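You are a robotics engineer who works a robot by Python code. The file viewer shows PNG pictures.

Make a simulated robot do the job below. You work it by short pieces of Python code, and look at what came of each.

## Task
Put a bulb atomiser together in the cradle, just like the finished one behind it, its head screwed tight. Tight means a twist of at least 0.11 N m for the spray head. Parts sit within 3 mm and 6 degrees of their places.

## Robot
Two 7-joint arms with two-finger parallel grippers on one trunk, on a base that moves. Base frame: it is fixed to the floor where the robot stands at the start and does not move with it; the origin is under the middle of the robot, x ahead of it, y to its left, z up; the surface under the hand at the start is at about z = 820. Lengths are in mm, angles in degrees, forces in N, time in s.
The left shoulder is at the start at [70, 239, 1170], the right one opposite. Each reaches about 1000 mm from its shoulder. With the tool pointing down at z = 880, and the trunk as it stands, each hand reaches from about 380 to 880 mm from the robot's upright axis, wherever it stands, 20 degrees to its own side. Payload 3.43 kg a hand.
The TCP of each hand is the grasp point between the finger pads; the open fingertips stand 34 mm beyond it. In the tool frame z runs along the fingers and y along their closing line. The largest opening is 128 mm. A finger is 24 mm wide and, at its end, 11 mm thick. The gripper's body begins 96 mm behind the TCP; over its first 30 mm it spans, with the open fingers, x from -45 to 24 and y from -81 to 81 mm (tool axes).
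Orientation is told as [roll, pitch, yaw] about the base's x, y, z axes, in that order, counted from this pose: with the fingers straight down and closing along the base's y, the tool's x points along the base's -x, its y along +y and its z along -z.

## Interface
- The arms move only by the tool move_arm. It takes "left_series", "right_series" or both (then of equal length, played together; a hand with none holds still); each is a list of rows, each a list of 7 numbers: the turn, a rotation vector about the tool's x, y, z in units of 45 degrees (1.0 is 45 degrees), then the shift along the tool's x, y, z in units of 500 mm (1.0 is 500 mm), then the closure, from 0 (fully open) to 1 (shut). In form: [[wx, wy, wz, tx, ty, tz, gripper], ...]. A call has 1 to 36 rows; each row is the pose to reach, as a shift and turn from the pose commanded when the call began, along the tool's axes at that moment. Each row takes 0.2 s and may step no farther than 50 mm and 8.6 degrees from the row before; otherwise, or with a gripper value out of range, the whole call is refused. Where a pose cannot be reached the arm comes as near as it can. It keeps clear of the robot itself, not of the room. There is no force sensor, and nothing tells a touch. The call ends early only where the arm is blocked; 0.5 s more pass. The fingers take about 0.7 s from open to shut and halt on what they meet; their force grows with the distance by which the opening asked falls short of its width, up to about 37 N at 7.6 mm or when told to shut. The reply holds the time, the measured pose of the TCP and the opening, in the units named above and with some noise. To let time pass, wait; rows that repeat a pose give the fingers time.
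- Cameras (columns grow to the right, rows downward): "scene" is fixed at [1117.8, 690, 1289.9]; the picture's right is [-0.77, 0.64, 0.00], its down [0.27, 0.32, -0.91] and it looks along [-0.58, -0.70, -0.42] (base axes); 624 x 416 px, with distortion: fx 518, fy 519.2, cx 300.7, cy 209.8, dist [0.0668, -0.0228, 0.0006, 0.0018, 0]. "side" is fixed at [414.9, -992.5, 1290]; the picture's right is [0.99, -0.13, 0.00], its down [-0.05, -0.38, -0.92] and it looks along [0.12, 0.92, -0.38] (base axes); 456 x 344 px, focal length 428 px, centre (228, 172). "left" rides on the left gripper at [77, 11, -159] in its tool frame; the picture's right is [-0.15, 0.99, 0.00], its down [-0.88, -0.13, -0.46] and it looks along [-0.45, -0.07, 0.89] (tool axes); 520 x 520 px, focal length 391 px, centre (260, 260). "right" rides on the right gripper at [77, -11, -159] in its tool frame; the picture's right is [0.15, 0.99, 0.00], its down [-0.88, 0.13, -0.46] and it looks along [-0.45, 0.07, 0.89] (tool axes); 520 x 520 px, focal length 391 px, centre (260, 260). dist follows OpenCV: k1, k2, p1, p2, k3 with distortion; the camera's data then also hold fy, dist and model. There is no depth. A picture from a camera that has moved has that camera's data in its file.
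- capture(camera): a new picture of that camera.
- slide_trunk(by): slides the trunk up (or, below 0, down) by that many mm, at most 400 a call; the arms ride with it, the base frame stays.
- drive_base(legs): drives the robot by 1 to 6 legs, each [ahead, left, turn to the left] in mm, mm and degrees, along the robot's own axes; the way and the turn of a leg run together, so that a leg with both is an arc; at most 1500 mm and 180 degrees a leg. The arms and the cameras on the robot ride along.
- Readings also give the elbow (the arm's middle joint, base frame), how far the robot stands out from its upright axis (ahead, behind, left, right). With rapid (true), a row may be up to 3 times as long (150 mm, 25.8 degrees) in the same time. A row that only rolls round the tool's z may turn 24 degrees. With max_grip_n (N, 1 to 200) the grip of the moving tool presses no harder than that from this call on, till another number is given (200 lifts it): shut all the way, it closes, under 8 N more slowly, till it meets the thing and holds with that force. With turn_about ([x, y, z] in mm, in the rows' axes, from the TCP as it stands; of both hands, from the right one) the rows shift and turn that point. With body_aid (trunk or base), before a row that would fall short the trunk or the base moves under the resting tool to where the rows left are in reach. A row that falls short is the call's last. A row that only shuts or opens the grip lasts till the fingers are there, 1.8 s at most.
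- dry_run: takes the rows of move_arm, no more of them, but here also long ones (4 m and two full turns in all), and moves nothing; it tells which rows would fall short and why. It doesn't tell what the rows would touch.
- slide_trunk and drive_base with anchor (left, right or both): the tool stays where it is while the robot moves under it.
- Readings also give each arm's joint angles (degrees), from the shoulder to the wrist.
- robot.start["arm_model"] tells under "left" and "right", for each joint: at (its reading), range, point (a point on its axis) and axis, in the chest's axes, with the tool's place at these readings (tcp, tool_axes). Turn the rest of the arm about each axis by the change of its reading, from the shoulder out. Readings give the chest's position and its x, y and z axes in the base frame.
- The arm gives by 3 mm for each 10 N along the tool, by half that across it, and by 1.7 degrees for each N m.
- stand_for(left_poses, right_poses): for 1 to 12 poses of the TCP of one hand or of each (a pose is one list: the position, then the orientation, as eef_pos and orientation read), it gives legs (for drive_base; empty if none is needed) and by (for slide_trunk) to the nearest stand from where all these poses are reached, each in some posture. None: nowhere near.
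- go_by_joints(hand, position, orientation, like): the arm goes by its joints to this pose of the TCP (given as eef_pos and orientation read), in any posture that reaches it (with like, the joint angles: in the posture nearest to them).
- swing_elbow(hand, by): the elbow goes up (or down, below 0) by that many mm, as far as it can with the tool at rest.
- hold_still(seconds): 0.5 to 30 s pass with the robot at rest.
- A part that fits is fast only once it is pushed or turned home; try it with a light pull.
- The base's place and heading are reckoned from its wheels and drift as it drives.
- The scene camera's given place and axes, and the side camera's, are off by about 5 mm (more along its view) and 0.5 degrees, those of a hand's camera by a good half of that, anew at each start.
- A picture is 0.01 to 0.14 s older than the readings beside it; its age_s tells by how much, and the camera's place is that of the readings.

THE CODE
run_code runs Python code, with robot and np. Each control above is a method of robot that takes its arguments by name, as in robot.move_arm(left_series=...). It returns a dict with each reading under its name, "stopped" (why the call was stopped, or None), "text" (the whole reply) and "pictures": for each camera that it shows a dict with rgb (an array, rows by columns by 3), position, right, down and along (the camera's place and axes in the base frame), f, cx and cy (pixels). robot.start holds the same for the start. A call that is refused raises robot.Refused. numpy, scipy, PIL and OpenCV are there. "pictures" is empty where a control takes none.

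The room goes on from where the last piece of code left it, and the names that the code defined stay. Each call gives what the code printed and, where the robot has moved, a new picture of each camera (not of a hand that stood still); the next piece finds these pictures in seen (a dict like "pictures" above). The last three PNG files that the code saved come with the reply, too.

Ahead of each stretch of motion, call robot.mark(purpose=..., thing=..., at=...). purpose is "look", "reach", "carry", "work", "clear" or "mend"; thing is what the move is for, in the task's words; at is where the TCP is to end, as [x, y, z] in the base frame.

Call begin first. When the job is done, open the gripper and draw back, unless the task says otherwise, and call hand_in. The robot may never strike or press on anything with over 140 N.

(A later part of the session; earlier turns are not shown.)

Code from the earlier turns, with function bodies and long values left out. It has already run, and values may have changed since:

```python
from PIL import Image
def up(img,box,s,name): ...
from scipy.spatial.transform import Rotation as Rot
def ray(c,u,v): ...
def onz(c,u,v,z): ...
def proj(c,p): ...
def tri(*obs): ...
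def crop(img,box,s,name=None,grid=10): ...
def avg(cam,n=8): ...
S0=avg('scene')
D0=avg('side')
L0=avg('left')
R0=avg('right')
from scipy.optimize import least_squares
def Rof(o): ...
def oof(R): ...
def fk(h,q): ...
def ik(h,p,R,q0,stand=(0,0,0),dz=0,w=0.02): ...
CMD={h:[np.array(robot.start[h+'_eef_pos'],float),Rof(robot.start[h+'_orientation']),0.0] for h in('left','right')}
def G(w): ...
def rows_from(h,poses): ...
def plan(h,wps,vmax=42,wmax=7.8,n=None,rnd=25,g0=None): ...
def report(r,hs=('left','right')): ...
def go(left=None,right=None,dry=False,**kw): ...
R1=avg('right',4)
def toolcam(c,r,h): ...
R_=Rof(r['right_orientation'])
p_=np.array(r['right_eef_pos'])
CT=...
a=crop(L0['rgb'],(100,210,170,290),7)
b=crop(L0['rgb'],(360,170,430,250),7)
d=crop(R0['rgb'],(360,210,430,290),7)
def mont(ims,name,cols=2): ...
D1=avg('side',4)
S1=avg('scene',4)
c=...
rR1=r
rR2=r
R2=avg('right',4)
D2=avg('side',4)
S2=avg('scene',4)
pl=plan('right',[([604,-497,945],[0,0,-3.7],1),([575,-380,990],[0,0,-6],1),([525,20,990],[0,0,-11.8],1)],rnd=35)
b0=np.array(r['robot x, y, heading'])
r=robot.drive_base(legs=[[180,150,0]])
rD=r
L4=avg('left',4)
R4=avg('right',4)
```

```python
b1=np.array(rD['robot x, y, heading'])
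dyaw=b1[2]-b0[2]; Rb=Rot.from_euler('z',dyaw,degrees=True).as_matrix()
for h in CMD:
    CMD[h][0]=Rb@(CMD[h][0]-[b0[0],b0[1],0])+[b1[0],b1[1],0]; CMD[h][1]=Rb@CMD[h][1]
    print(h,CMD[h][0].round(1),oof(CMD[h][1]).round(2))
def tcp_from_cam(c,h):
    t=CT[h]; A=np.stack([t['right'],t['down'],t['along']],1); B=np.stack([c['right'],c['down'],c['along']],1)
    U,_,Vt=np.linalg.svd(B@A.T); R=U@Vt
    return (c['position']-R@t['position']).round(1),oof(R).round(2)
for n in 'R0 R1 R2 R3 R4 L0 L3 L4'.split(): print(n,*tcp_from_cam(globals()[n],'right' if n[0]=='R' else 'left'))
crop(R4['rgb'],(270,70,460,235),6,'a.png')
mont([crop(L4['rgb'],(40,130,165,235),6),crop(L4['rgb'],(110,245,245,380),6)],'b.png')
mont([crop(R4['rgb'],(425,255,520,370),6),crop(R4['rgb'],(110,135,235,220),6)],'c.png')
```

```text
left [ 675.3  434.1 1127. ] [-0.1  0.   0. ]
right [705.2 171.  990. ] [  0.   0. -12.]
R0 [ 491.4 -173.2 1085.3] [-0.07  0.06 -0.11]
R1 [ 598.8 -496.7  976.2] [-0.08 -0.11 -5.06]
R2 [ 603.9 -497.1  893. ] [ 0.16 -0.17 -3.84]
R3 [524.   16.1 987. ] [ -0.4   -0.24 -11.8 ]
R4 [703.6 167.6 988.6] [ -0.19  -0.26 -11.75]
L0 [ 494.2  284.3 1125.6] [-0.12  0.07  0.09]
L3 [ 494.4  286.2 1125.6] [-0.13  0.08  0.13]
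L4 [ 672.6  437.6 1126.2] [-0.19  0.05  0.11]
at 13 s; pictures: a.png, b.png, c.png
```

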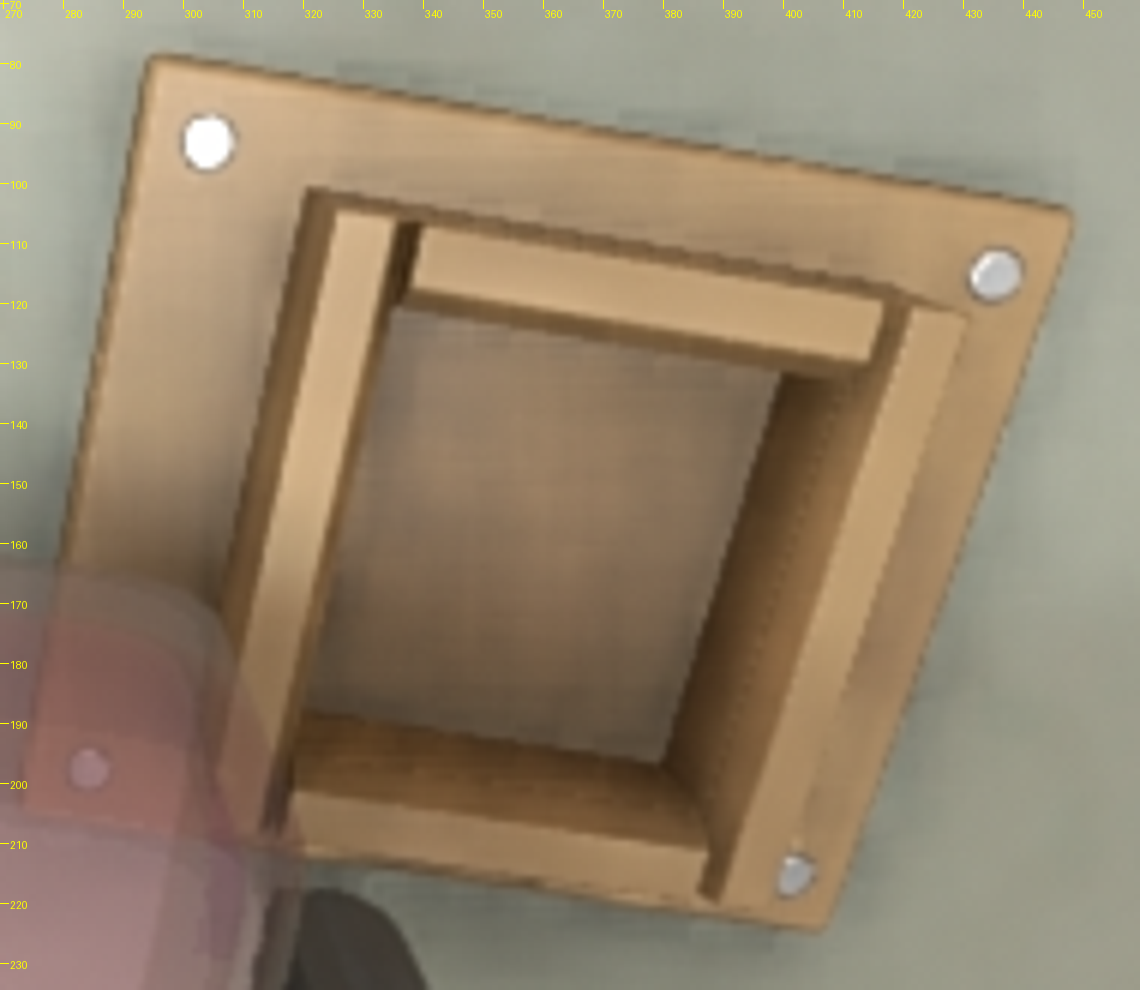

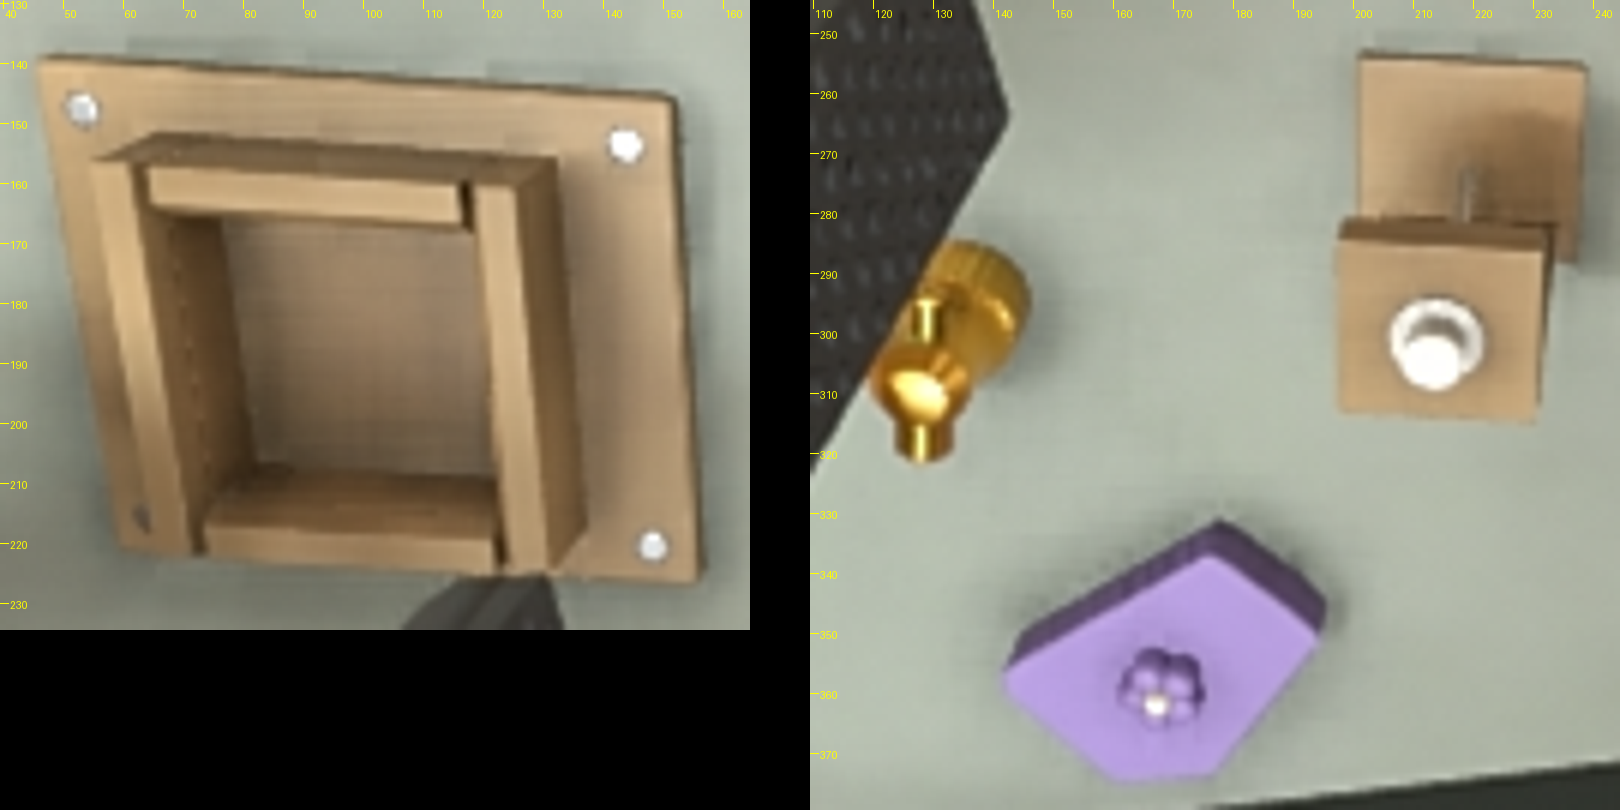

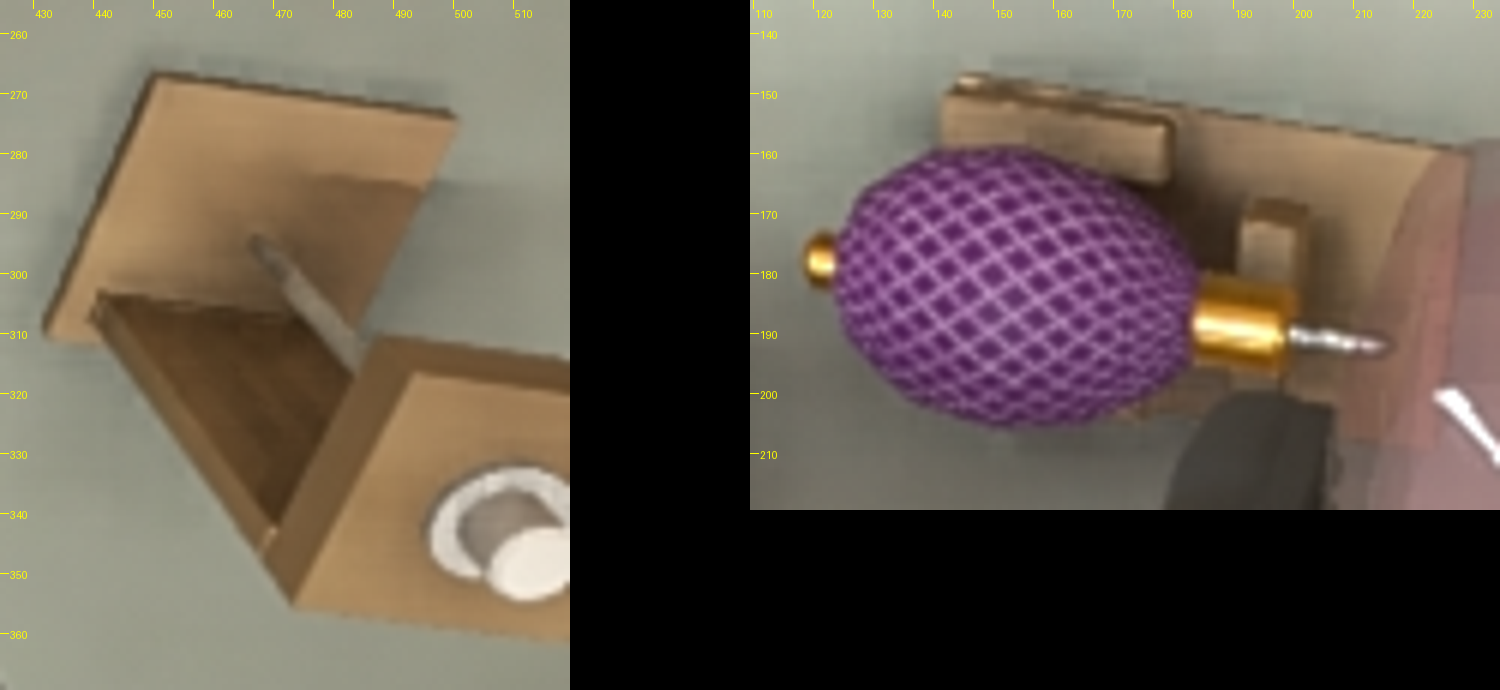

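```python
VIEWS={};OBS=[]
def addview(n,c,h=None,rd=None,pre=False):
    if h is None: VIEWS[n]=dict(c=c,h=None,pre=True); return
    p,o=tcp_from_cam(c,h); R=Rof(o)
    if rd is not None:
        p=(p+np.array(rd[h+'_eef_pos']))/2
        R=Rot.from_matrix(np.stack([R,Rof(rd[h+'_orientation'])])).mean().as_matrix()
    VIEWS[n]=dict(c=c,h=h,p=p,R=R,pre=pre)
addview('S',S0);addview('D',D0)
addview('L0',L0,'left',robot.start,True);addview('R0',R0,'right',robot.start,True)
addview('R1',R1,'right',rR1,True);addview('R2',R2,'right',rR2,True)
addview('L4',L4,'left',rD);addview('R4',R4,'right',rD)
def ob(lm,sig=0.4,**kw):
    for v,uv in kw.items():
        OBS[:]=[o for o in OBS if not(o[0]==lm and o[1]==v)]; OBS.append((lm,v,np.array(uv,float),sig))
ob('A',.3,L0=(215,267.5),L4=(53.2,147.6),R4=(304.3,93.1))
ob('B',.3,L0=(292,271.5),L4=(143.7,153.6),R4=(435.3,115),S=(366.8,334))
ob('C',.3,L0=(214,318.4),R4=(284.3,197.5),S=(281.7,311.7))
ob('E',.3,L0=(285.9,322),L4=(148.3,220.5),R4=(402,215),S=(316,352.3))
ob('W1',.6,L0=(223.4,280.3),L4=(54.8,155.8),R4=(325.5,104.5),D=(255.5,147.5),S=(331.5,286.5))
ob('W2',.6,L0=(283.2,283.4),L4=(125.3,160.3),R4=(431,122),S=(360.3,313),D=(256,140))
ob('W3',.6,L0=(278.3,332),L4=(131,224.5),S=(313.3,329),D=(279.5,141))
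ob('W4',.6,L0=(221.8,329.3),S=(287.5,300.5),D=(280.3,147.8))
ob('P1',.6,L0=(208.8,261),L4=(46,139.3),R4=(294.5,79))
ob('P2',.6,L0=(298.8,266),L4=(151,146.3),R4=(448.5,105.3),S=(375.3,336.3))
ob('T1',.5,L4=(197.3,284.3),R4=(493.3,316.5),S=(309.5,356.5))
ob('T2',.5,L4=(197.5,312.7),R4=(473.5,355.5),S=(277.5,368.8))
ob('T3',.5,L4=(231.7,286.3),S=(327.3,379.8)); ob('T4',.5,L4=(230.3,314.8),S=(295,392.3))
ob('knob',.5,L4=(213.3,304.8),R4=(513.2,348.3),S=(302,364.8),D=(301,117.3))
ob('tail',.8,L0=(116.5,320),R4=(120,177.6),D=(282.3,170)); ob('spig',.7,L0=(171.7,322.8),R4=(215.5,192),S=(266.3,283.5))
ob('bow',.8,S=(202.3,239.3),D=(302,183),R0=(328.5,347.5))
ob('white',.5,R1=(349.3,332.3),D=(368.5,268.5),S=(114,187.3))
ob('neck0',.6,R1=(258.3,209),R2=(259,267),D=(312.3,280.3),S=(149,141.7))
# pad corners: (hand view giving the tool pose, camera view, sx, sy, width, uv, sig)
PADS=[('L0','L0',1,-1,128,(130.3,225),.5),('L0','L0',-1,-1,128,(142.6,264),.7),('L0','L0',1,1,128,(381.8,190),.5),('L0','L0',-1,1,128,(382,231.5),.7),
('R0','R0',1,-1,128,(133,192),.5),('R0','R0',-1,-1,128,(133.2,234.7),.7),('R0','R0',1,1,128,(385,227.7),.5),('R0','R0',-1,1,128,(372.8,266),.7),
('R1','R1',1,-1,92,(169.5,197),.5),('R1','R1',-1,-1,92,(168,240),.7),('R1','R1',1,1,92,(351.5,223),.5),('R1','R1',-1,1,92,(341.3,262),.7),
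('R1','D',1,1,92,(297.3,238.2),.7),('R1','D',-1,1,92,(313.2,238.2),.7),('R1','S',1,-1,92,(145.3,119.8),.8),('R1','S',-1,-1,92,(136,121.3),.8)]
LM={};SOL={}
def rv(x): return Rot.from_rotvec(np.radians(x)).as_matrix()
def viewpose(n,par):
    v=VIEWS[n]; d=par.get('v'+n,np.zeros(6)); p=v['p']+d[:3]; R=rv(d[3:])@v['R']
    if v['pre']:
        o=par['odo']; Rz=rv([0,0,o[2]]); p=Rz@(p-[700,240,0])+[700+o[0],240+o[1],0]; R=Rz@R
    return p,R
def camof(n,par=None):
    par=par or SOL; v=VIEWS[n]; c=dict(v['c'])
    if v['h'] is None:
        d=par['c'+n]; o=par['odo']; Rz=rv([0,0,o[2]]); R=Rz@rv(d[3:])
        c['position']=Rz@(c['position']+d[:3]-[700,240,0])+[700+o[0],240+o[1],0]
        for k in('right','down','along'): c[k]=R@c[k]
        return c
    p,R=viewpose(n,par); t=toolc(v['h'],par)
    c['position']=p+R@t['position']
    for k in('right','down','along'): c[k]=R@t[k]
    return c
def toolc(h,par=None):
    par=par or SOL; t=dict(CT[h]); d=par['m'+h]; Rm=rv(d[3:]); t['position']=t['position']+d[:3]
    for k in('right','down','along'): t[k]=Rm@t[k]
    return t
for h in CT:
    A=np.stack([CT[h][k] for k in('right','down','along')],1);U,_,Vt=np.linalg.svd(A);A=U@Vt
    for i,k in enumerate(('right','down','along')): CT[h][k]=A[:,i]
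EXTRA=[]
def BA(verbose=True):
    global SOL
    pri={'odo':[5,5,.3],'cS':[5,5,5,.5,.5,.5],'cD':[5,5,5,.5,.5,.5],'mleft':[2.5]*3+[.28]*3,'mright':[2.5]*3+[.28]*3,'pad':[1,2,1]}
    for n,v in VIEWS.items():
        if v['h']: pri['v'+n]=[.55]*3+[.08]*3
    lms=sorted({o[0] for o in OBS})
    for l in lms:
        if l not in LM: LM[l]=tri(*[(VIEWS[o[1]]['c'],*o[2]) for o in OBS if o[0]==l])[0]
    keys=list(pri); x0=np.concatenate([SOL.get(k,np.zeros(len(pri[k]))) for k in keys]+[LM[l] for l in lms]); sg=np.concatenate([pri[k] for k in keys])
    def unpack(x):
        par={};i=0
        for k in keys: par[k]=x[i:i+len(pri[k])]; i+=len(pri[k])
        return par,{l:x[i+3*j:i+3*j+3] for j,l in enumerate(lms)}
    def f(x):
        par,L=unpack(x); cs={n:camof(n,par) for n in VIEWS}
        res=[(proj(cs[v],L[l])-uv)/s for l,v,uv,s in OBS]
        a,zt,dw=par['pad']+[12,33,0]
        for hv,cv,sx,sy,w,uv,s in PADS:
            p,R=viewpose(hv,par); res.append((proj(cs[cv],p+R@[sx*a,sy*(w/2+dw),zt])-uv)/s)
        for e in EXTRA: res.append(np.atleast_1d(e(par,L,cs)))
        return np.r_[np.concatenate(res),x[:len(sg)]/sg]
    s=least_squares(f,x0,loss='soft_l1',f_scale=2.)
    SOL,L=unpack(s.x); LM.update(L)
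    cov=np.linalg.inv(s.jac.T@s.jac); sd,sdl=unpack(np.sqrt(np.diag(cov)))
    if verbose:
        for k in keys[:6]: print(k,SOL[k].round(2),'+-',sd[k].round(2))
        for l in lms: print(l,L[l].round(1),sdl[l].round(1))
    rr=f(s.x)
    for i,o in enumerate(OBS+PADS):
        e=np.linalg.norm(rr[2*i:2*i+2])
        if e>2.5: print('res',o[:4],rr[2*i:2*i+2].round(1))
    print('rms',np.sqrt(np.mean(rr**2)).round(2))
BA()
```

```text
odo [0.57 1.06 0.  ] +- [1.08 1.   0.14]
cS [ 2.38  1.05  0.01 -0.09 -0.06 -0.59] +- [2.97 1.99 3.01 0.14 0.25 0.12]
cD [ 0.59 -0.12 -0.61 -0.14  0.15  0.1 ] +- [2.62 2.98 3.37 0.15 0.31 0.12]
mleft [ 0.23  1.08  0.61 -0.28  0.09 -0.09] +- [0.73 0.66 1.49 0.16 0.15 0.11]
mright [ 2.33 -0.37  1.96 -0.1  -0.15 -0.04] +- [0.83 0.72 1.52 0.18 0.19 0.1 ]
pad [-0.43 -1.81  0.77] +- [0.13 1.59 0.41]
A [649.4 204.8 830.1] [0.9 0.6 2.1]
B [670.6 304.6 829.1] [0.9 0.6 2. ]
C [729.4 187.8 829.6] [0.9 0.7 1.9]
E [750.6 287.8 829.9] [0.9 0.7 1.9]
P1 [639.8 198.1 826.6] [0.9 0.7 2.3]
P2 [664.3 314.4 827.5] [0.9 0.7 2.1]
T1 [813.3 345.2 894.6] [1.  0.7 1.9]
T2 [852.4 337.3 894.5] [1.1 0.7 1.9]
T3 [822.1 384.1 894. ] [1.1 0.8 2. ]
T4 [860.4 376.  895. ] [1.2 0.8 2. ]
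W1 [655.2 216.9 856.3] [0.9 0.7 2. ]
W2 [670.8 291.1 856.3] [0.9 0.7 2. ]
W3 [744.4 275.6 856.8] [1.  0.8 2. ]
W4 [729.3 201.6 857.1] [1.1 1.  2. ]
bow [722.3 -49.1 852.8] [1.7 1.6 2. ]
knob [836.7 359.9 905.6] [1.1 0.8 1.9]
neck0 [ 603.2 -495.8  903.5] [2.1 1.1 1.9]
spig [716.3 133.  846.5] [1.  0.9 2.1]
tail [700.8  59.8 846. ] [1.1 1.2 2.5]
white [ 737.5 -404.7  846.7] [2.  1.3 1.9]
rms 0.38
at 13 s; pictures: none, as the robot has not moved
```

```python
tr=toolc('right')
print('neck in tool',onz(tr,259,267,-10.5).round(1))
print('bottom near edge',[onz(tr,u,v,71.5).round(1) for u,v in[(240,157.7),(290,164.8)]])
print('shoulder far edge',[onz(tr,u,v,12).round(1) for u,v in[(226,287),(278,293.3)]])
for h,n in(('right','R4'),('left','L4')):
    p,R=viewpose(n,SOL); CMD[h][0]=p; CMD[h][1]=R; print(h,p.round(1),oof(R).round(2))
CR=np.array([700.0,246.3]); CY=-12.0
off=onz(tr,259,267,-10.5); off[2]=0
tg=np.r_[CR,0]-Rof([0,0,CY])@off; print(tg)
pl=plan('right',[([tg[0],tg[1]-15,965],[0,0,CY],1),([tg[0],tg[1],938],[0,0,CY],1)],vmax=25,rnd=15)
go(right=pl,dry=True)
r=go(right=pl); rR5=r
R5=avg('right',4);L5=avg('left',4);S5=avg('scene',4);D5=avg('side',4)
print(tcp_from_cam(R5,'right'))
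crop(R5['rgb'],(160,110,370,320),5,'a.png')
mont([crop(S5['rgb'],(270,230,385,365),6),crop(L5['rgb'],(30,130,165,250),6)],'b.png')
```

```text
neck in tool [  1.2   0.  -10.5]
bottom near edge [array([ 27. , -15. ,  71.5]), array([27.2, 14.4, 71.5])]
shoulder far edge [array([-24.6, -13. ,  12. ]), array([-24.4,  13.6,  12. ])]
right [703.8 168.4 988.5] [ -0.15  -0.29 -11.72]
left [ 672.9  436.9 1126.4] [-0.15  0.03  0.15]
[701.14673087 246.01763304   0.        ]
6 rows: every row is in reach
t 15.1 stopped None
right [700.9, 247.8, 938.8] [-0.1, -0.3, -11.7] w 53.7 cmd [701.1 246.  938. ] [  0.   0. -12.] q [90.1, 5.0, -88.7, 97.9, -90.2, 91.5, -75.4]
(array([699.5, 248.1, 938.6]), array([ -0.2 ,  -0.24, -11.76]))
at 15 s; pictures: scene, right, side, a.png, b.png
```

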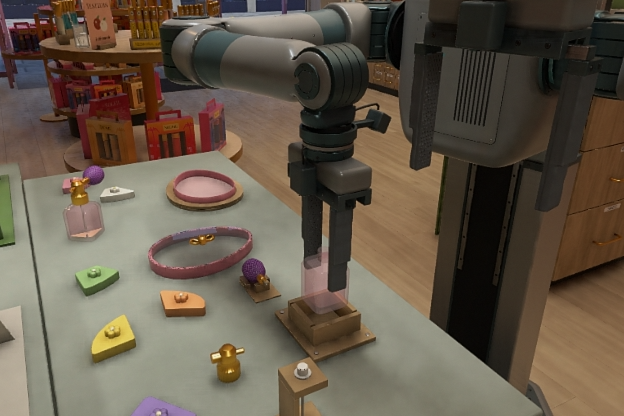

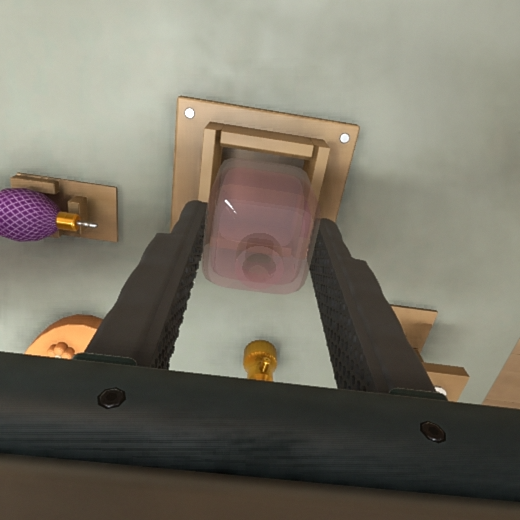

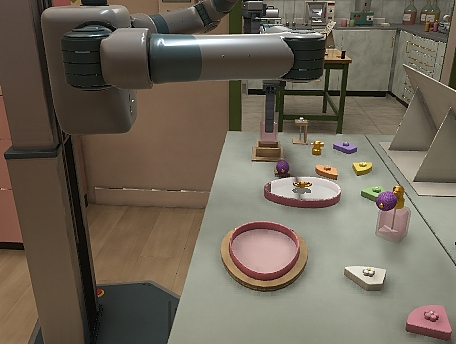

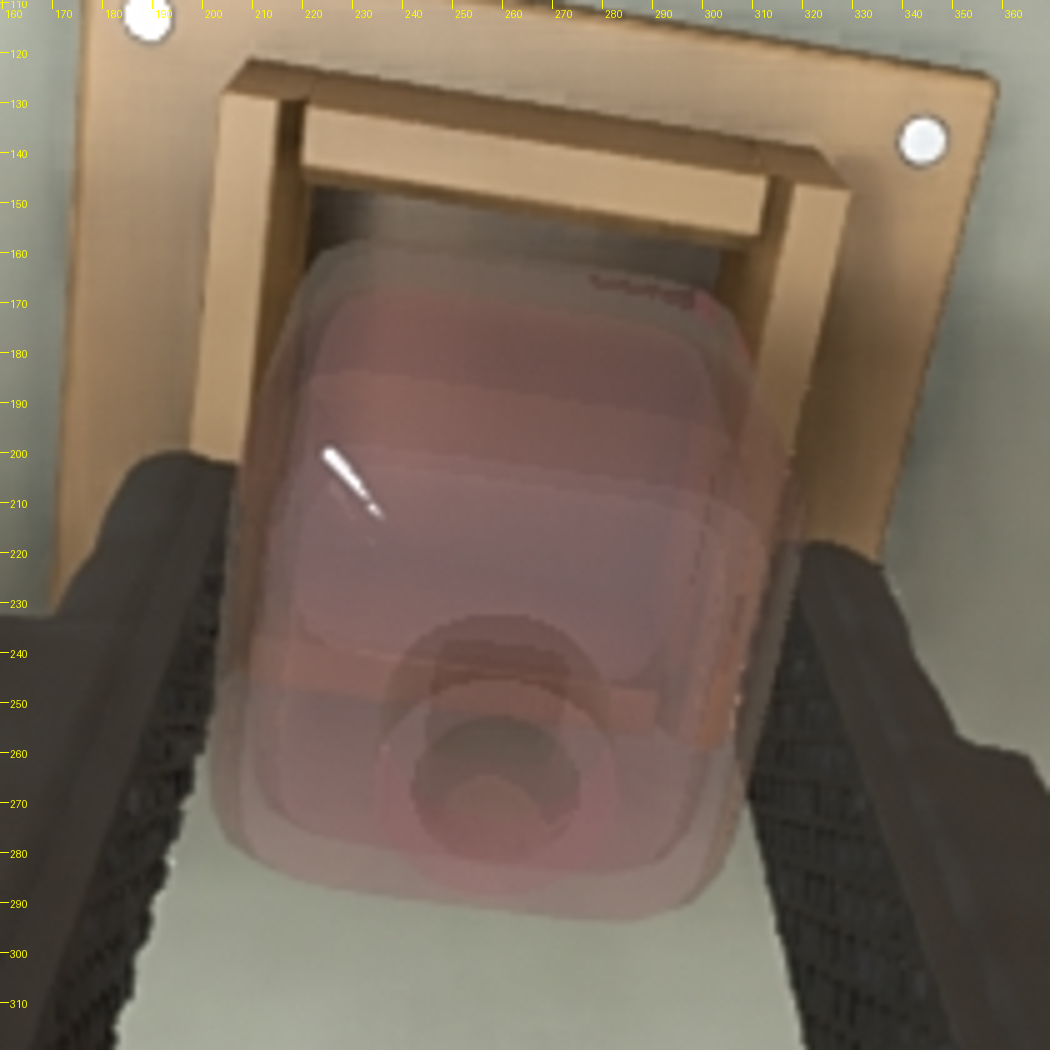

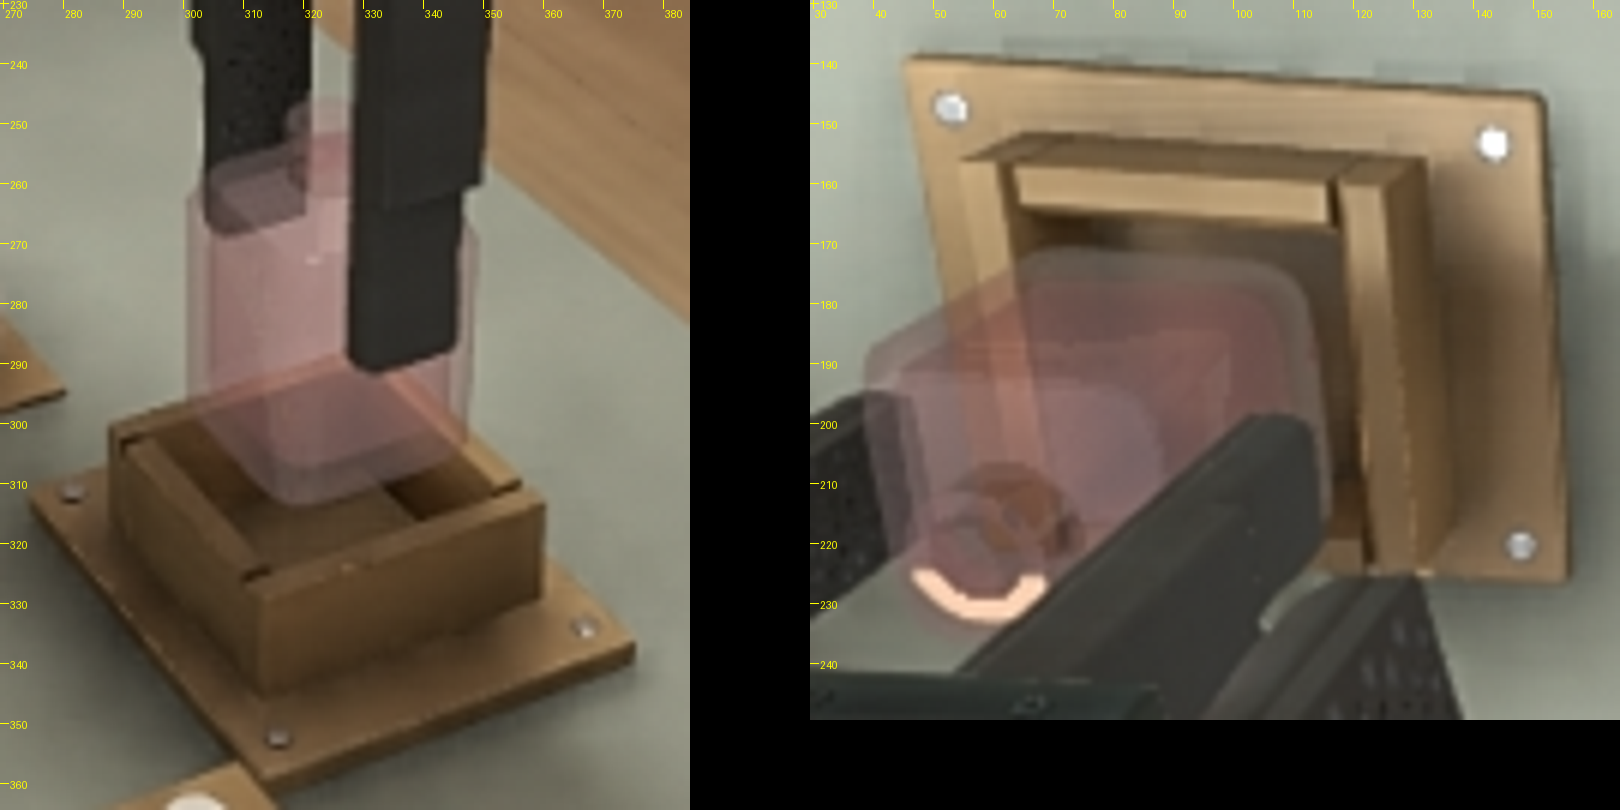

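```python
def blob(c,uv,r=7,frac=.5,ch=2):
    u,v=int(round(uv[0])),int(round(uv[1])); a=c['rgb'][v-r:v+r+1,u-r:u+r+1,ch].astype(float)
    lo=np.median(np.r_[a[0],a[-1],a[:,0],a[:,-1]]); hi=np.percentile(a,95); w=np.clip((a-lo)/(hi-lo)*2-.5,0,1)
    yy,xx=np.mgrid[v-r:v+r+1,u-r:u+r+1]; return np.array([(w*xx).sum(),(w*yy).sum()])/w.sum()
addview('R5',R5,'right',rR5)
ob('A',.3,R5=blob(R5,(189.3,112.7),8)); ob('B',.3,R5=blob(R5,(344.2,137.5),8))
ob('W1',.6,R5=(203.7,128)); ob('W2',.6,R5=(329.6,147.4)); ob('P2',.6,R5=(359.3,125.5))
PADS+=[('R5','S',1,-1,53.8,(320.5,265),.8)]
BA()
p,R=viewpose('R5',SOL); print(p.round(1),oof(R).round(2))
tr=toolc('right'); off=onz(tr,259,267,-10.5); print(off)
CR=np.mean([LM[k][:2] for k in 'ABCE'],0); print('cradle',CR,'bottle bottom',p+R@[off[0],off[1],71.5])
c=camof('R5'); print('inner top',[onz(c,u,v,856.3).round(1) for u,v in[(220,142),(311.5,156.5)]],'inner low',[onz(c,u,v,852).round(1) for u,v in[(222,145.7),(309.5,160)]])
```

```text
odo [ 0.45  1.29 -0.01] +- [1.05 0.99 0.14]
cS [ 2.27  1.36  0.26 -0.08 -0.06 -0.58] +- [2.82 1.9  2.89 0.12 0.25 0.12]
cD [ 0.7  -0.3  -0.75 -0.13  0.16  0.12] +- [2.6  2.93 3.31 0.13 0.31 0.12]
mleft [ 0.23  0.86  0.54 -0.34  0.1  -0.1 ] +- [0.66 0.62 1.47 0.15 0.14 0.1 ]
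mright [ 2.26 -0.45  1.96 -0.11 -0.12 -0.05] +- [0.78 0.69 1.47 0.17 0.19 0.1 ]
pad [-0.43 -1.72  0.8 ] +- [0.12 1.51 0.33]
A [649.1 205.3 830. ] [0.7 0.5 1.8]
B [670.4 305.1 829.1] [0.7 0.5 1.8]
C [729.2 188.2 829.6] [0.7 0.6 1.8]
E [750.4 288.3 829.9] [0.7 0.6 1.7]
P1 [639.6 198.6 826.5] [0.7 0.6 2.1]
P2 [663.9 314.9 827.5] [0.7 0.6 1.9]
T1 [813.1 345.6 894.6] [0.8 0.6 1.7]
T2 [852.2 337.7 894.6] [0.9 0.7 1.7]
T3 [821.9 384.6 894. ] [0.9 0.7 1.8]
T4 [860.1 376.4 895. ] [1.  0.8 1.8]
W1 [655.1 217.4 856.3] [0.6 0.5 1.8]
W2 [670.6 291.5 856.4] [0.7 0.5 1.8]
W3 [744.1 276.1 856.8] [0.8 0.7 1.8]
W4 [729.1 202.1 857.1] [0.9 0.9 1.9]
bow [722.  -48.8 852.7] [1.6 1.6 2. ]
knob [836.5 360.3 905.7] [0.9 0.7 1.7]
neck0 [ 603.  -495.5  903.4] [2.  1.1 1.9]
spig [716.  133.4 846.5] [0.8 0.8 2. ]
tail [700.6  60.3 845.9] [1.  1.2 2.4]
white [ 737.3 -404.5  846.6] [2.  1.3 1.9]
rms 0.39
[700.4 247.5 938.7] [ -0.17  -0.28 -11.73]
[ 1.20125756e+00  1.01552655e-02 -1.05000000e+01]
cradle [699.78178395 246.76099148] bottle bottom [699.49950273 247.43801446 867.15747247]
inner top [array([663.6, 226.1, 856.3]), array([675.3, 280.6, 856.3])] inner low [array([666.7, 226.7, 852. ]), array([678.4, 279.9, 852. ])]
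at 15 s; pictures: none, as the robot has not moved
```

```python
CMD['right'][0]=p.copy(); CMD['right'][1]=R.copy()
tg=p+[0.3,-0.7,0]
pl=plan('right',[([tg[0],tg[1],898.0],[0,0,CY],1)],vmax=11)
r=go(right=pl); rR6=r
R6=avg('right',4);L6=avg('left',4);S6=avg('scene',4)
print(tcp_from_cam(R6,'right'))
crop(R6['rgb'],(160,110,370,320),5,'a.png')
mont([crop(S6['rgb'],(270,230,385,365),6),crop(L6['rgb'],(30,130,165,250),6)],'b.png')
```

```text
t 16.6 stopped None
right [699.5, 246.0, 900.2] [-0.2, 0.0, -12.2] w 53.7 cmd [700.7 246.8 898. ] [  0.   0. -12.] q [87.0, 5.2, -90.9, 97.6, -93.3, 89.2, -75.3]
(array([699. , 245.8, 900.4]), array([ -0.15,  -0.04, -12.26]))
at 17 s; pictures: scene, right, side, a.png, b.png
```

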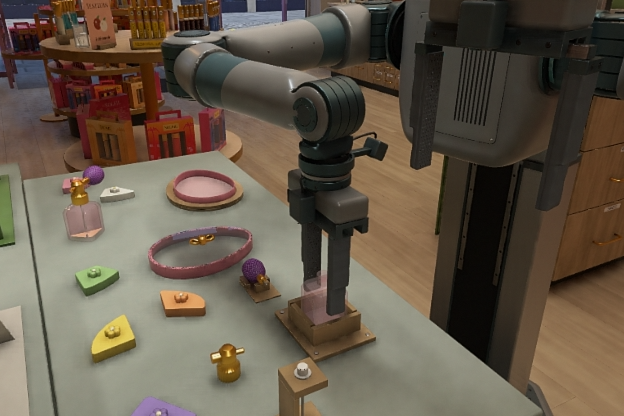

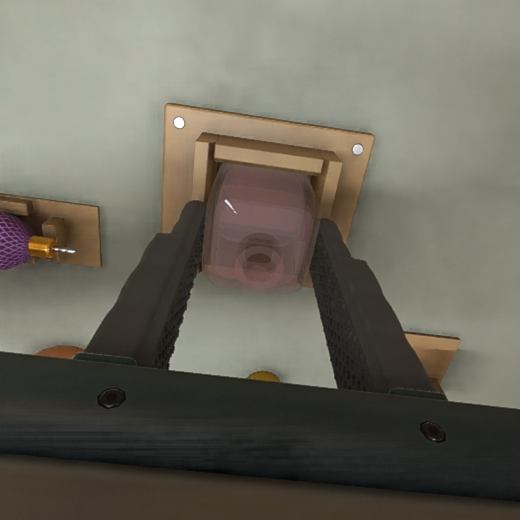

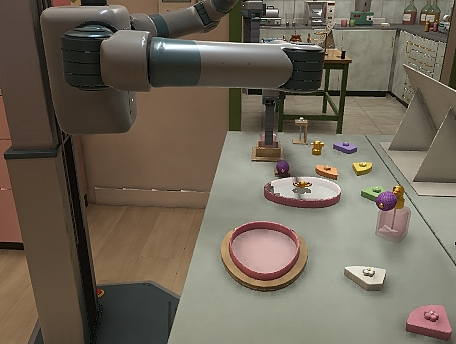

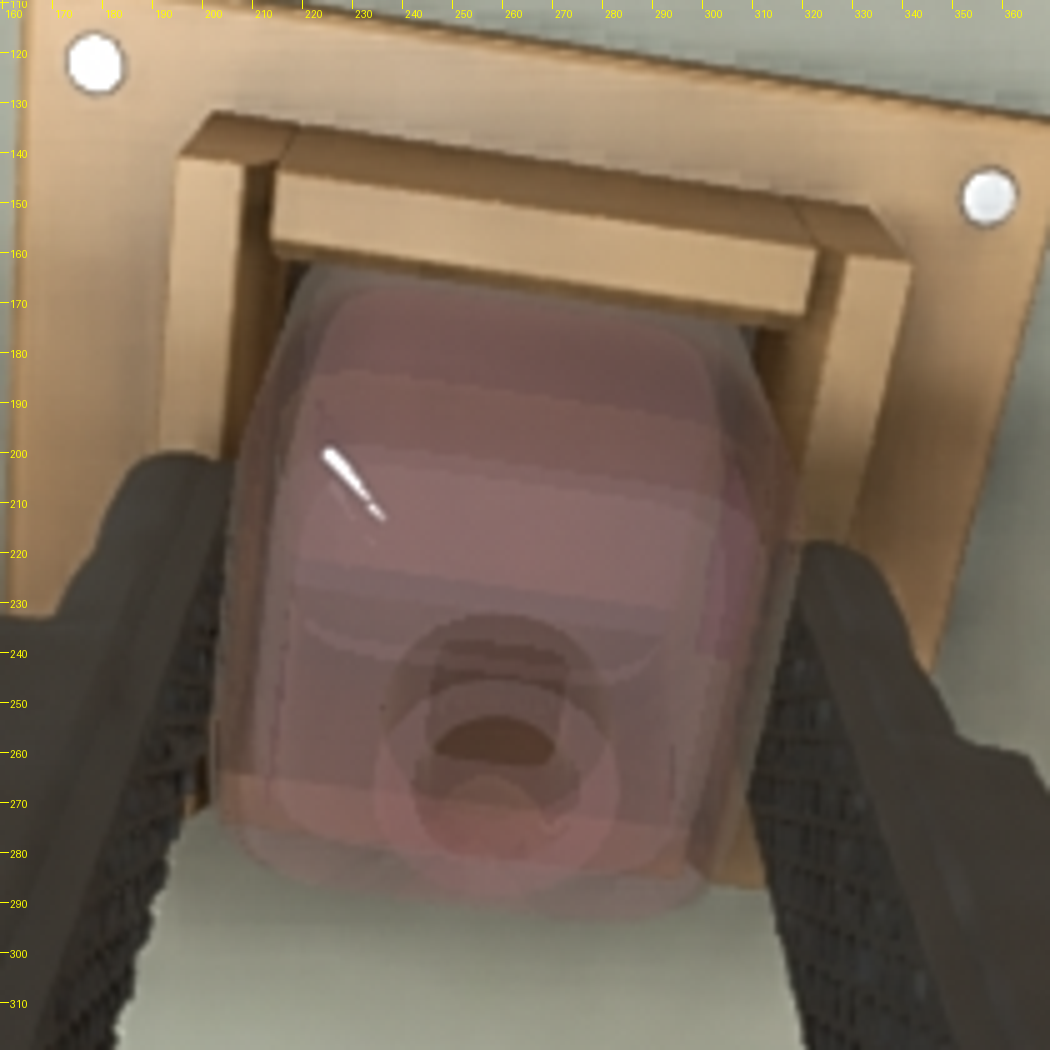

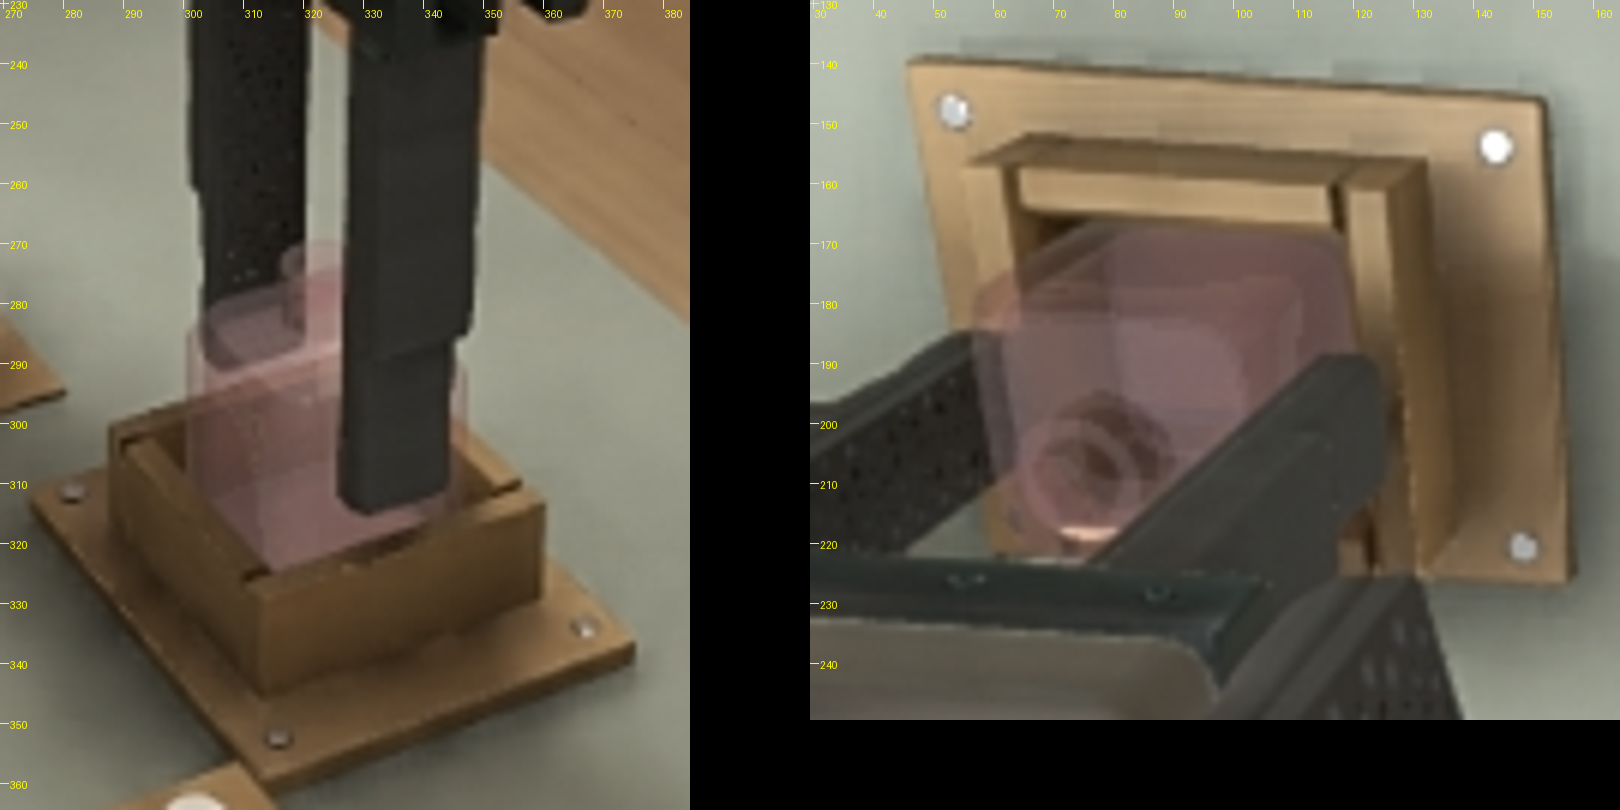

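```python
addview('R6',R6,'right',rR6)
ob('A',.3,R6=blob(R6,(178.6,122),9)); ob('B',.3,R6=blob(R6,(357.2,148.7),9))
ob('W1',.6,R6=(195,140.4)); ob('W2',.6,R6=(341.7,162.6))
robot.mark(purpose='clear',thing='bottle',at=[650,-70,1030])
c0=CMD['right'][0].copy()
pl=[(c0+[0,0,1.5],np.array([0,0,CY]),G(78))]*2
sv=[x.copy() if hasattr(x,'copy') else x for x in CMD['right']]
CMD['right'][0]=c0+[0,0,1.5]
pl+=plan('right',[([c0[0],c0[1],985],[0,0,CY],G(78)),([650,-70,1030],[0,0,CY],G(78))],g0=G(78),rnd=25)
CMD['right']=sv
r=go(right=pl)
L7=avg('left',4);S7=avg('scene',6);D7=avg('side',4); rL7=r
robot.mark(purpose='reach',thing='dip tube',at=[836.5,360.3,931])
pl=plan('left',[([815,368,1010],[0,0,38],G(55)),([836.5,360.3,962],[0,0,45],G(36))],rnd=30)
go(left=pl,dry=True)
r=go(left=pl); rL8=r
L8=avg('left',4);S8=avg('scene',6)
print(tcp_from_cam(L8,'left'))
crop(L8['rgb'],(160,110,370,320),5,'a.png')
mont([crop(S7['rgb'],(270,250,385,365),7),crop(S8['rgb'],(250,290,365,405),7)],'b.png')
```

```text
t 20.5 stopped None
right [649.2, -73.1, 1029.7] [0.1, 0.6, -12.2] w 77.9 cmd [ 650.  -70. 1030.] [  0.   0. -12.] q [96.1, 49.4, -79.5, 126.6, -77.4, 99.5, -89.2]
8 rows: every row is in reach
t 23.1 stopped None
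left [836.5, 360.0, 961.5] [0.1, -0.2, 44.9] w 36.0 cmd [836.5 360.3 962. ] [ 0.  0. 45.] q [91.8, 36.1, -88.2, 91.9, 91.2, -92.9, 100.7]
(array([836. , 360.7, 961.8]), array([ 0.14, -0.15, 44.92]))
at 23 s; pictures: scene, right, left, side, a.png, b.png
```

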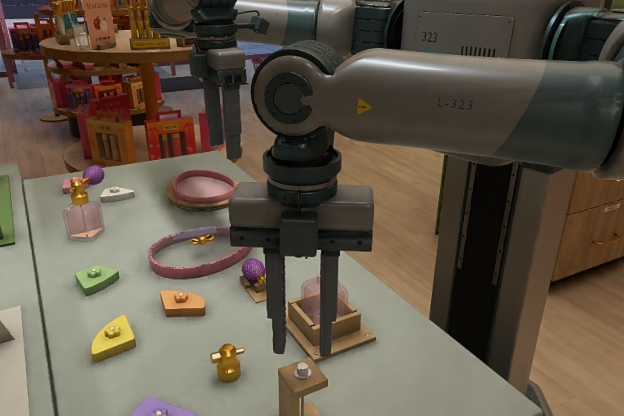

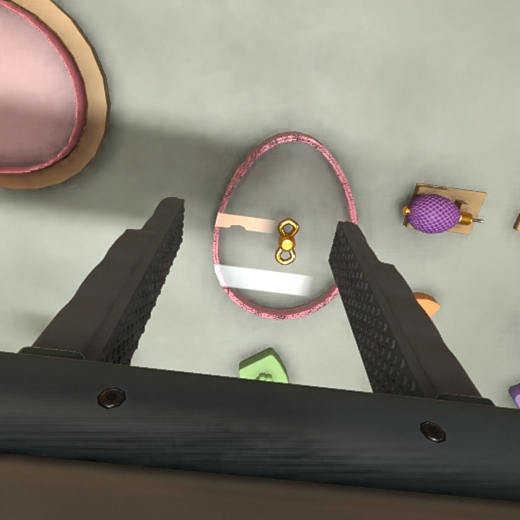

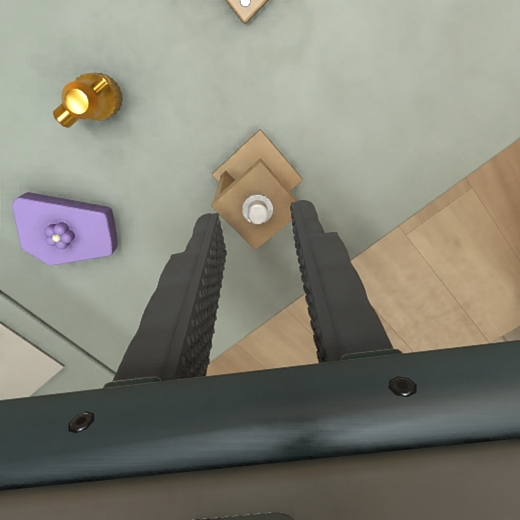

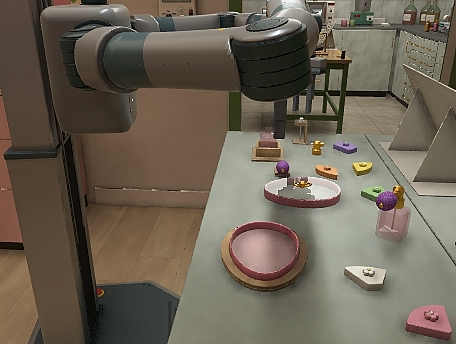

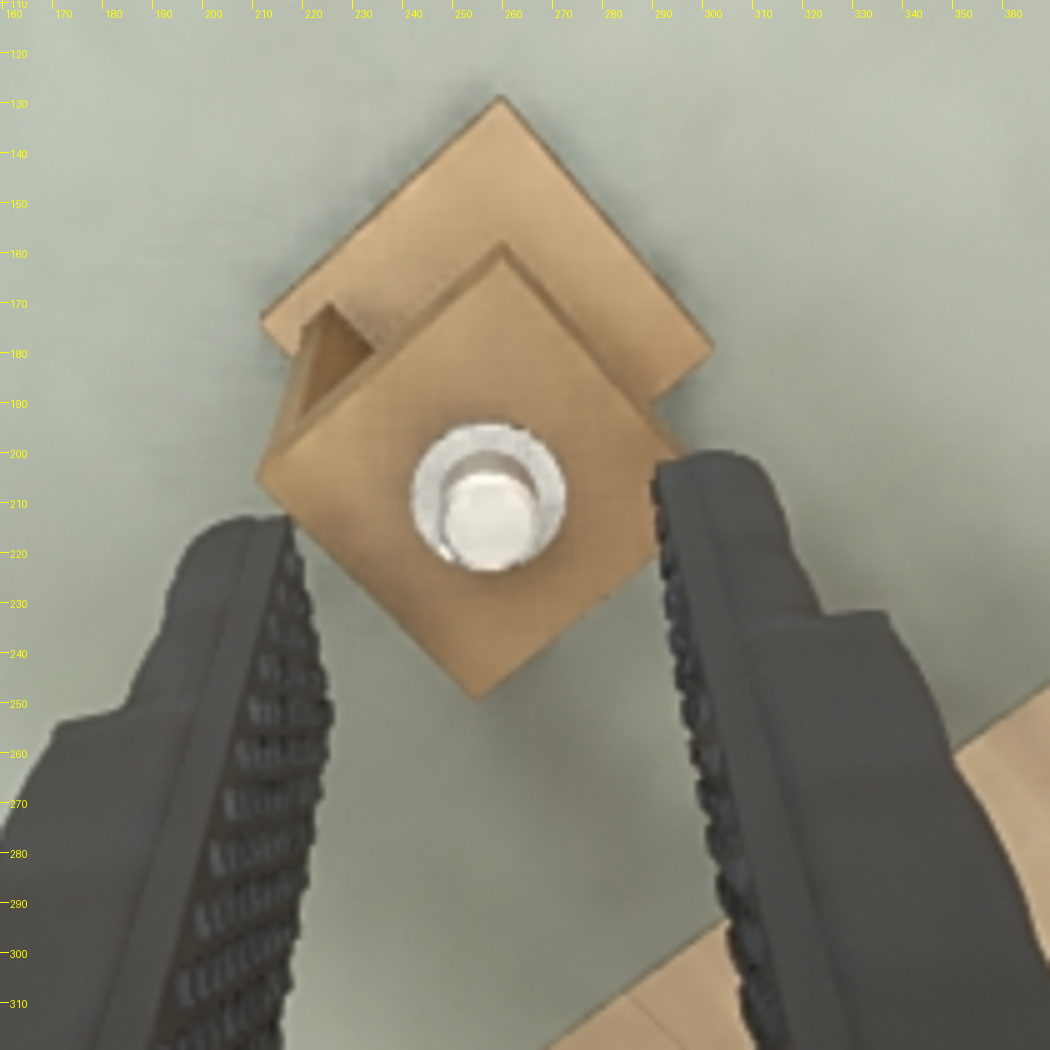

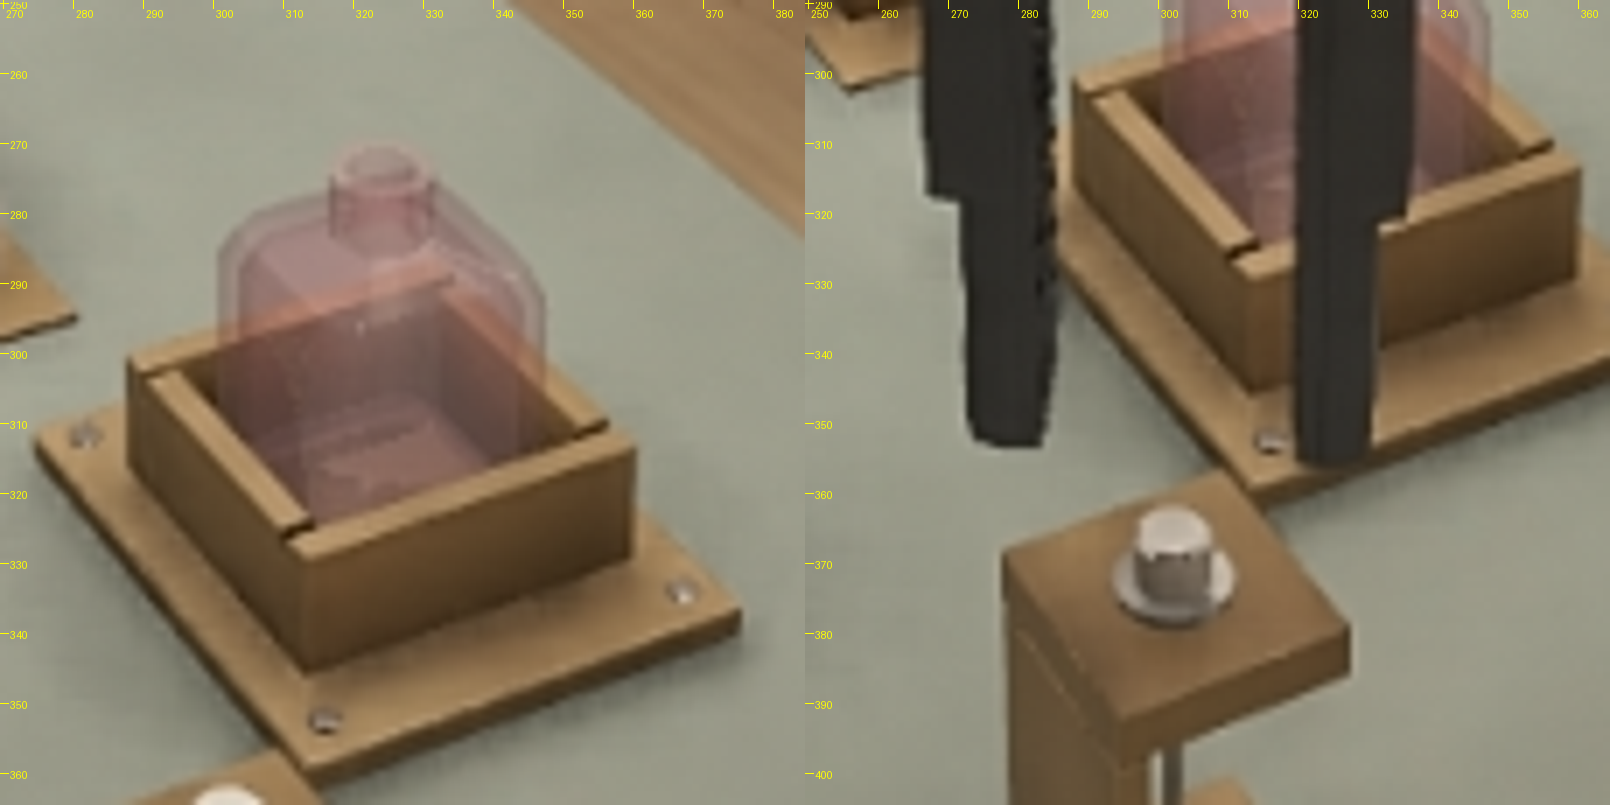

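```python
addview('L8',L8,'left',rL8)
ob('T1',.5,L8=(260,161.5));ob('T2',.5,L8=(210.8,205));ob('T4',.5,L8=(255,249.3));ob('knob',.4,L8=(257.3,213.8))
ob('flange',.4,L8=(257.4,208.7),L4=(213.8,301),S=(302.1,371.7))
ob('E',.6,L8=(245.6,1.2))
ob('neck',.5,S=(323.8,273.2),R6=(259,267.3),L4=(75.7-0.3,210-0.3))
PADS+=[('L8','L8',1,-1,36,(217.7,212.7),.6),('L8','L8',1,1,36,(290.7,202.2),.6),('L8','S',-1,-1,36,(283.3,353.3),.5),('L8','S',-1,1,36,(319.8,355.6),.5)]
BA()
print(viewpose('L8',SOL)[0],oof(viewpose('L8',SOL)[1]))
mont([crop(L8['rgb'],(45,60,130,140),9),crop(S8['rgb'],(205,338,250,388),14,grid=5)],'a.png')
```

```text
odo [ 0.14  1.09 -0.01] +- [1.02 0.96 0.13]
cS [ 2.64  1.57  0.67 -0.03 -0.07 -0.59] +- [2.28 1.72 2.56 0.11 0.21 0.11]
cD [ 0.61 -0.79 -0.82 -0.14  0.17  0.12] +- [2.56 2.88 3.26 0.13 0.3  0.11]
mleft [ 0.52  0.66  0.06 -0.39  0.15 -0.1 ] +- [0.52 0.54 1.37 0.13 0.13 0.09]
mright [ 2.41 -0.19  1.55 -0.04 -0.05 -0.03] +- [0.61 0.61 1.37 0.15 0.17 0.09]
pad [-0.35 -1.08  1.07] +- [0.1  1.36 0.17]
A [648.5 205.1 829.6] [0.5 0.4 1.7]
B [669.9 305.1 828.7] [0.5 0.4 1.6]
C [728.8 188.  828.9] [0.5 0.5 1.6]
E [750.1 288.3 829.3] [0.5 0.4 1.5]
P1 [638.9 198.3 826. ] [0.6 0.6 2. ]
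P2 [663.3 314.9 827.1] [0.5 0.5 1.7]
T1 [813.  345.6 894.2] [0.5 0.4 1.5]
T2 [851.9 337.4 894.2] [0.5 0.4 1.5]
T3 [821.6 384.5 893.6] [0.7 0.6 1.6]
T4 [859.8 376.3 894.4] [0.6 0.5 1.5]
W1 [654.5 217.3 855.8] [0.5 0.4 1.6]
W2 [670.2 291.4 856. ] [0.5 0.4 1.6]
W3 [743.7 275.9 856.3] [0.7 0.6 1.7]
W4 [728.7 201.9 856.6] [0.8 0.8 1.7]
bow [721.6 -49.2 852.1] [1.5 1.5 1.9]
flange [836.3 360.7 896.8] [0.5 0.4 1.5]
knob [836.3 360.6 905.3] [0.5 0.4 1.5]
neck [699.7 246.9 910.4] [0.5 0.4 1.6]
neck0 [ 602.7 -495.7  902.7] [1.9 1.1 1.8]
spig [715.7 133.  845.8] [0.7 0.7 1.9]
tail [700.1  59.7 845.4] [0.9 1.1 2.3]
white [ 737.2 -404.5  845.9] [1.8 1.2 1.8]
rms 0.45
[835.867849   360.09957991 961.32074992] [ 0.11789184 -0.15133794 44.91119352]
at 23 s; pictures: a.png
```

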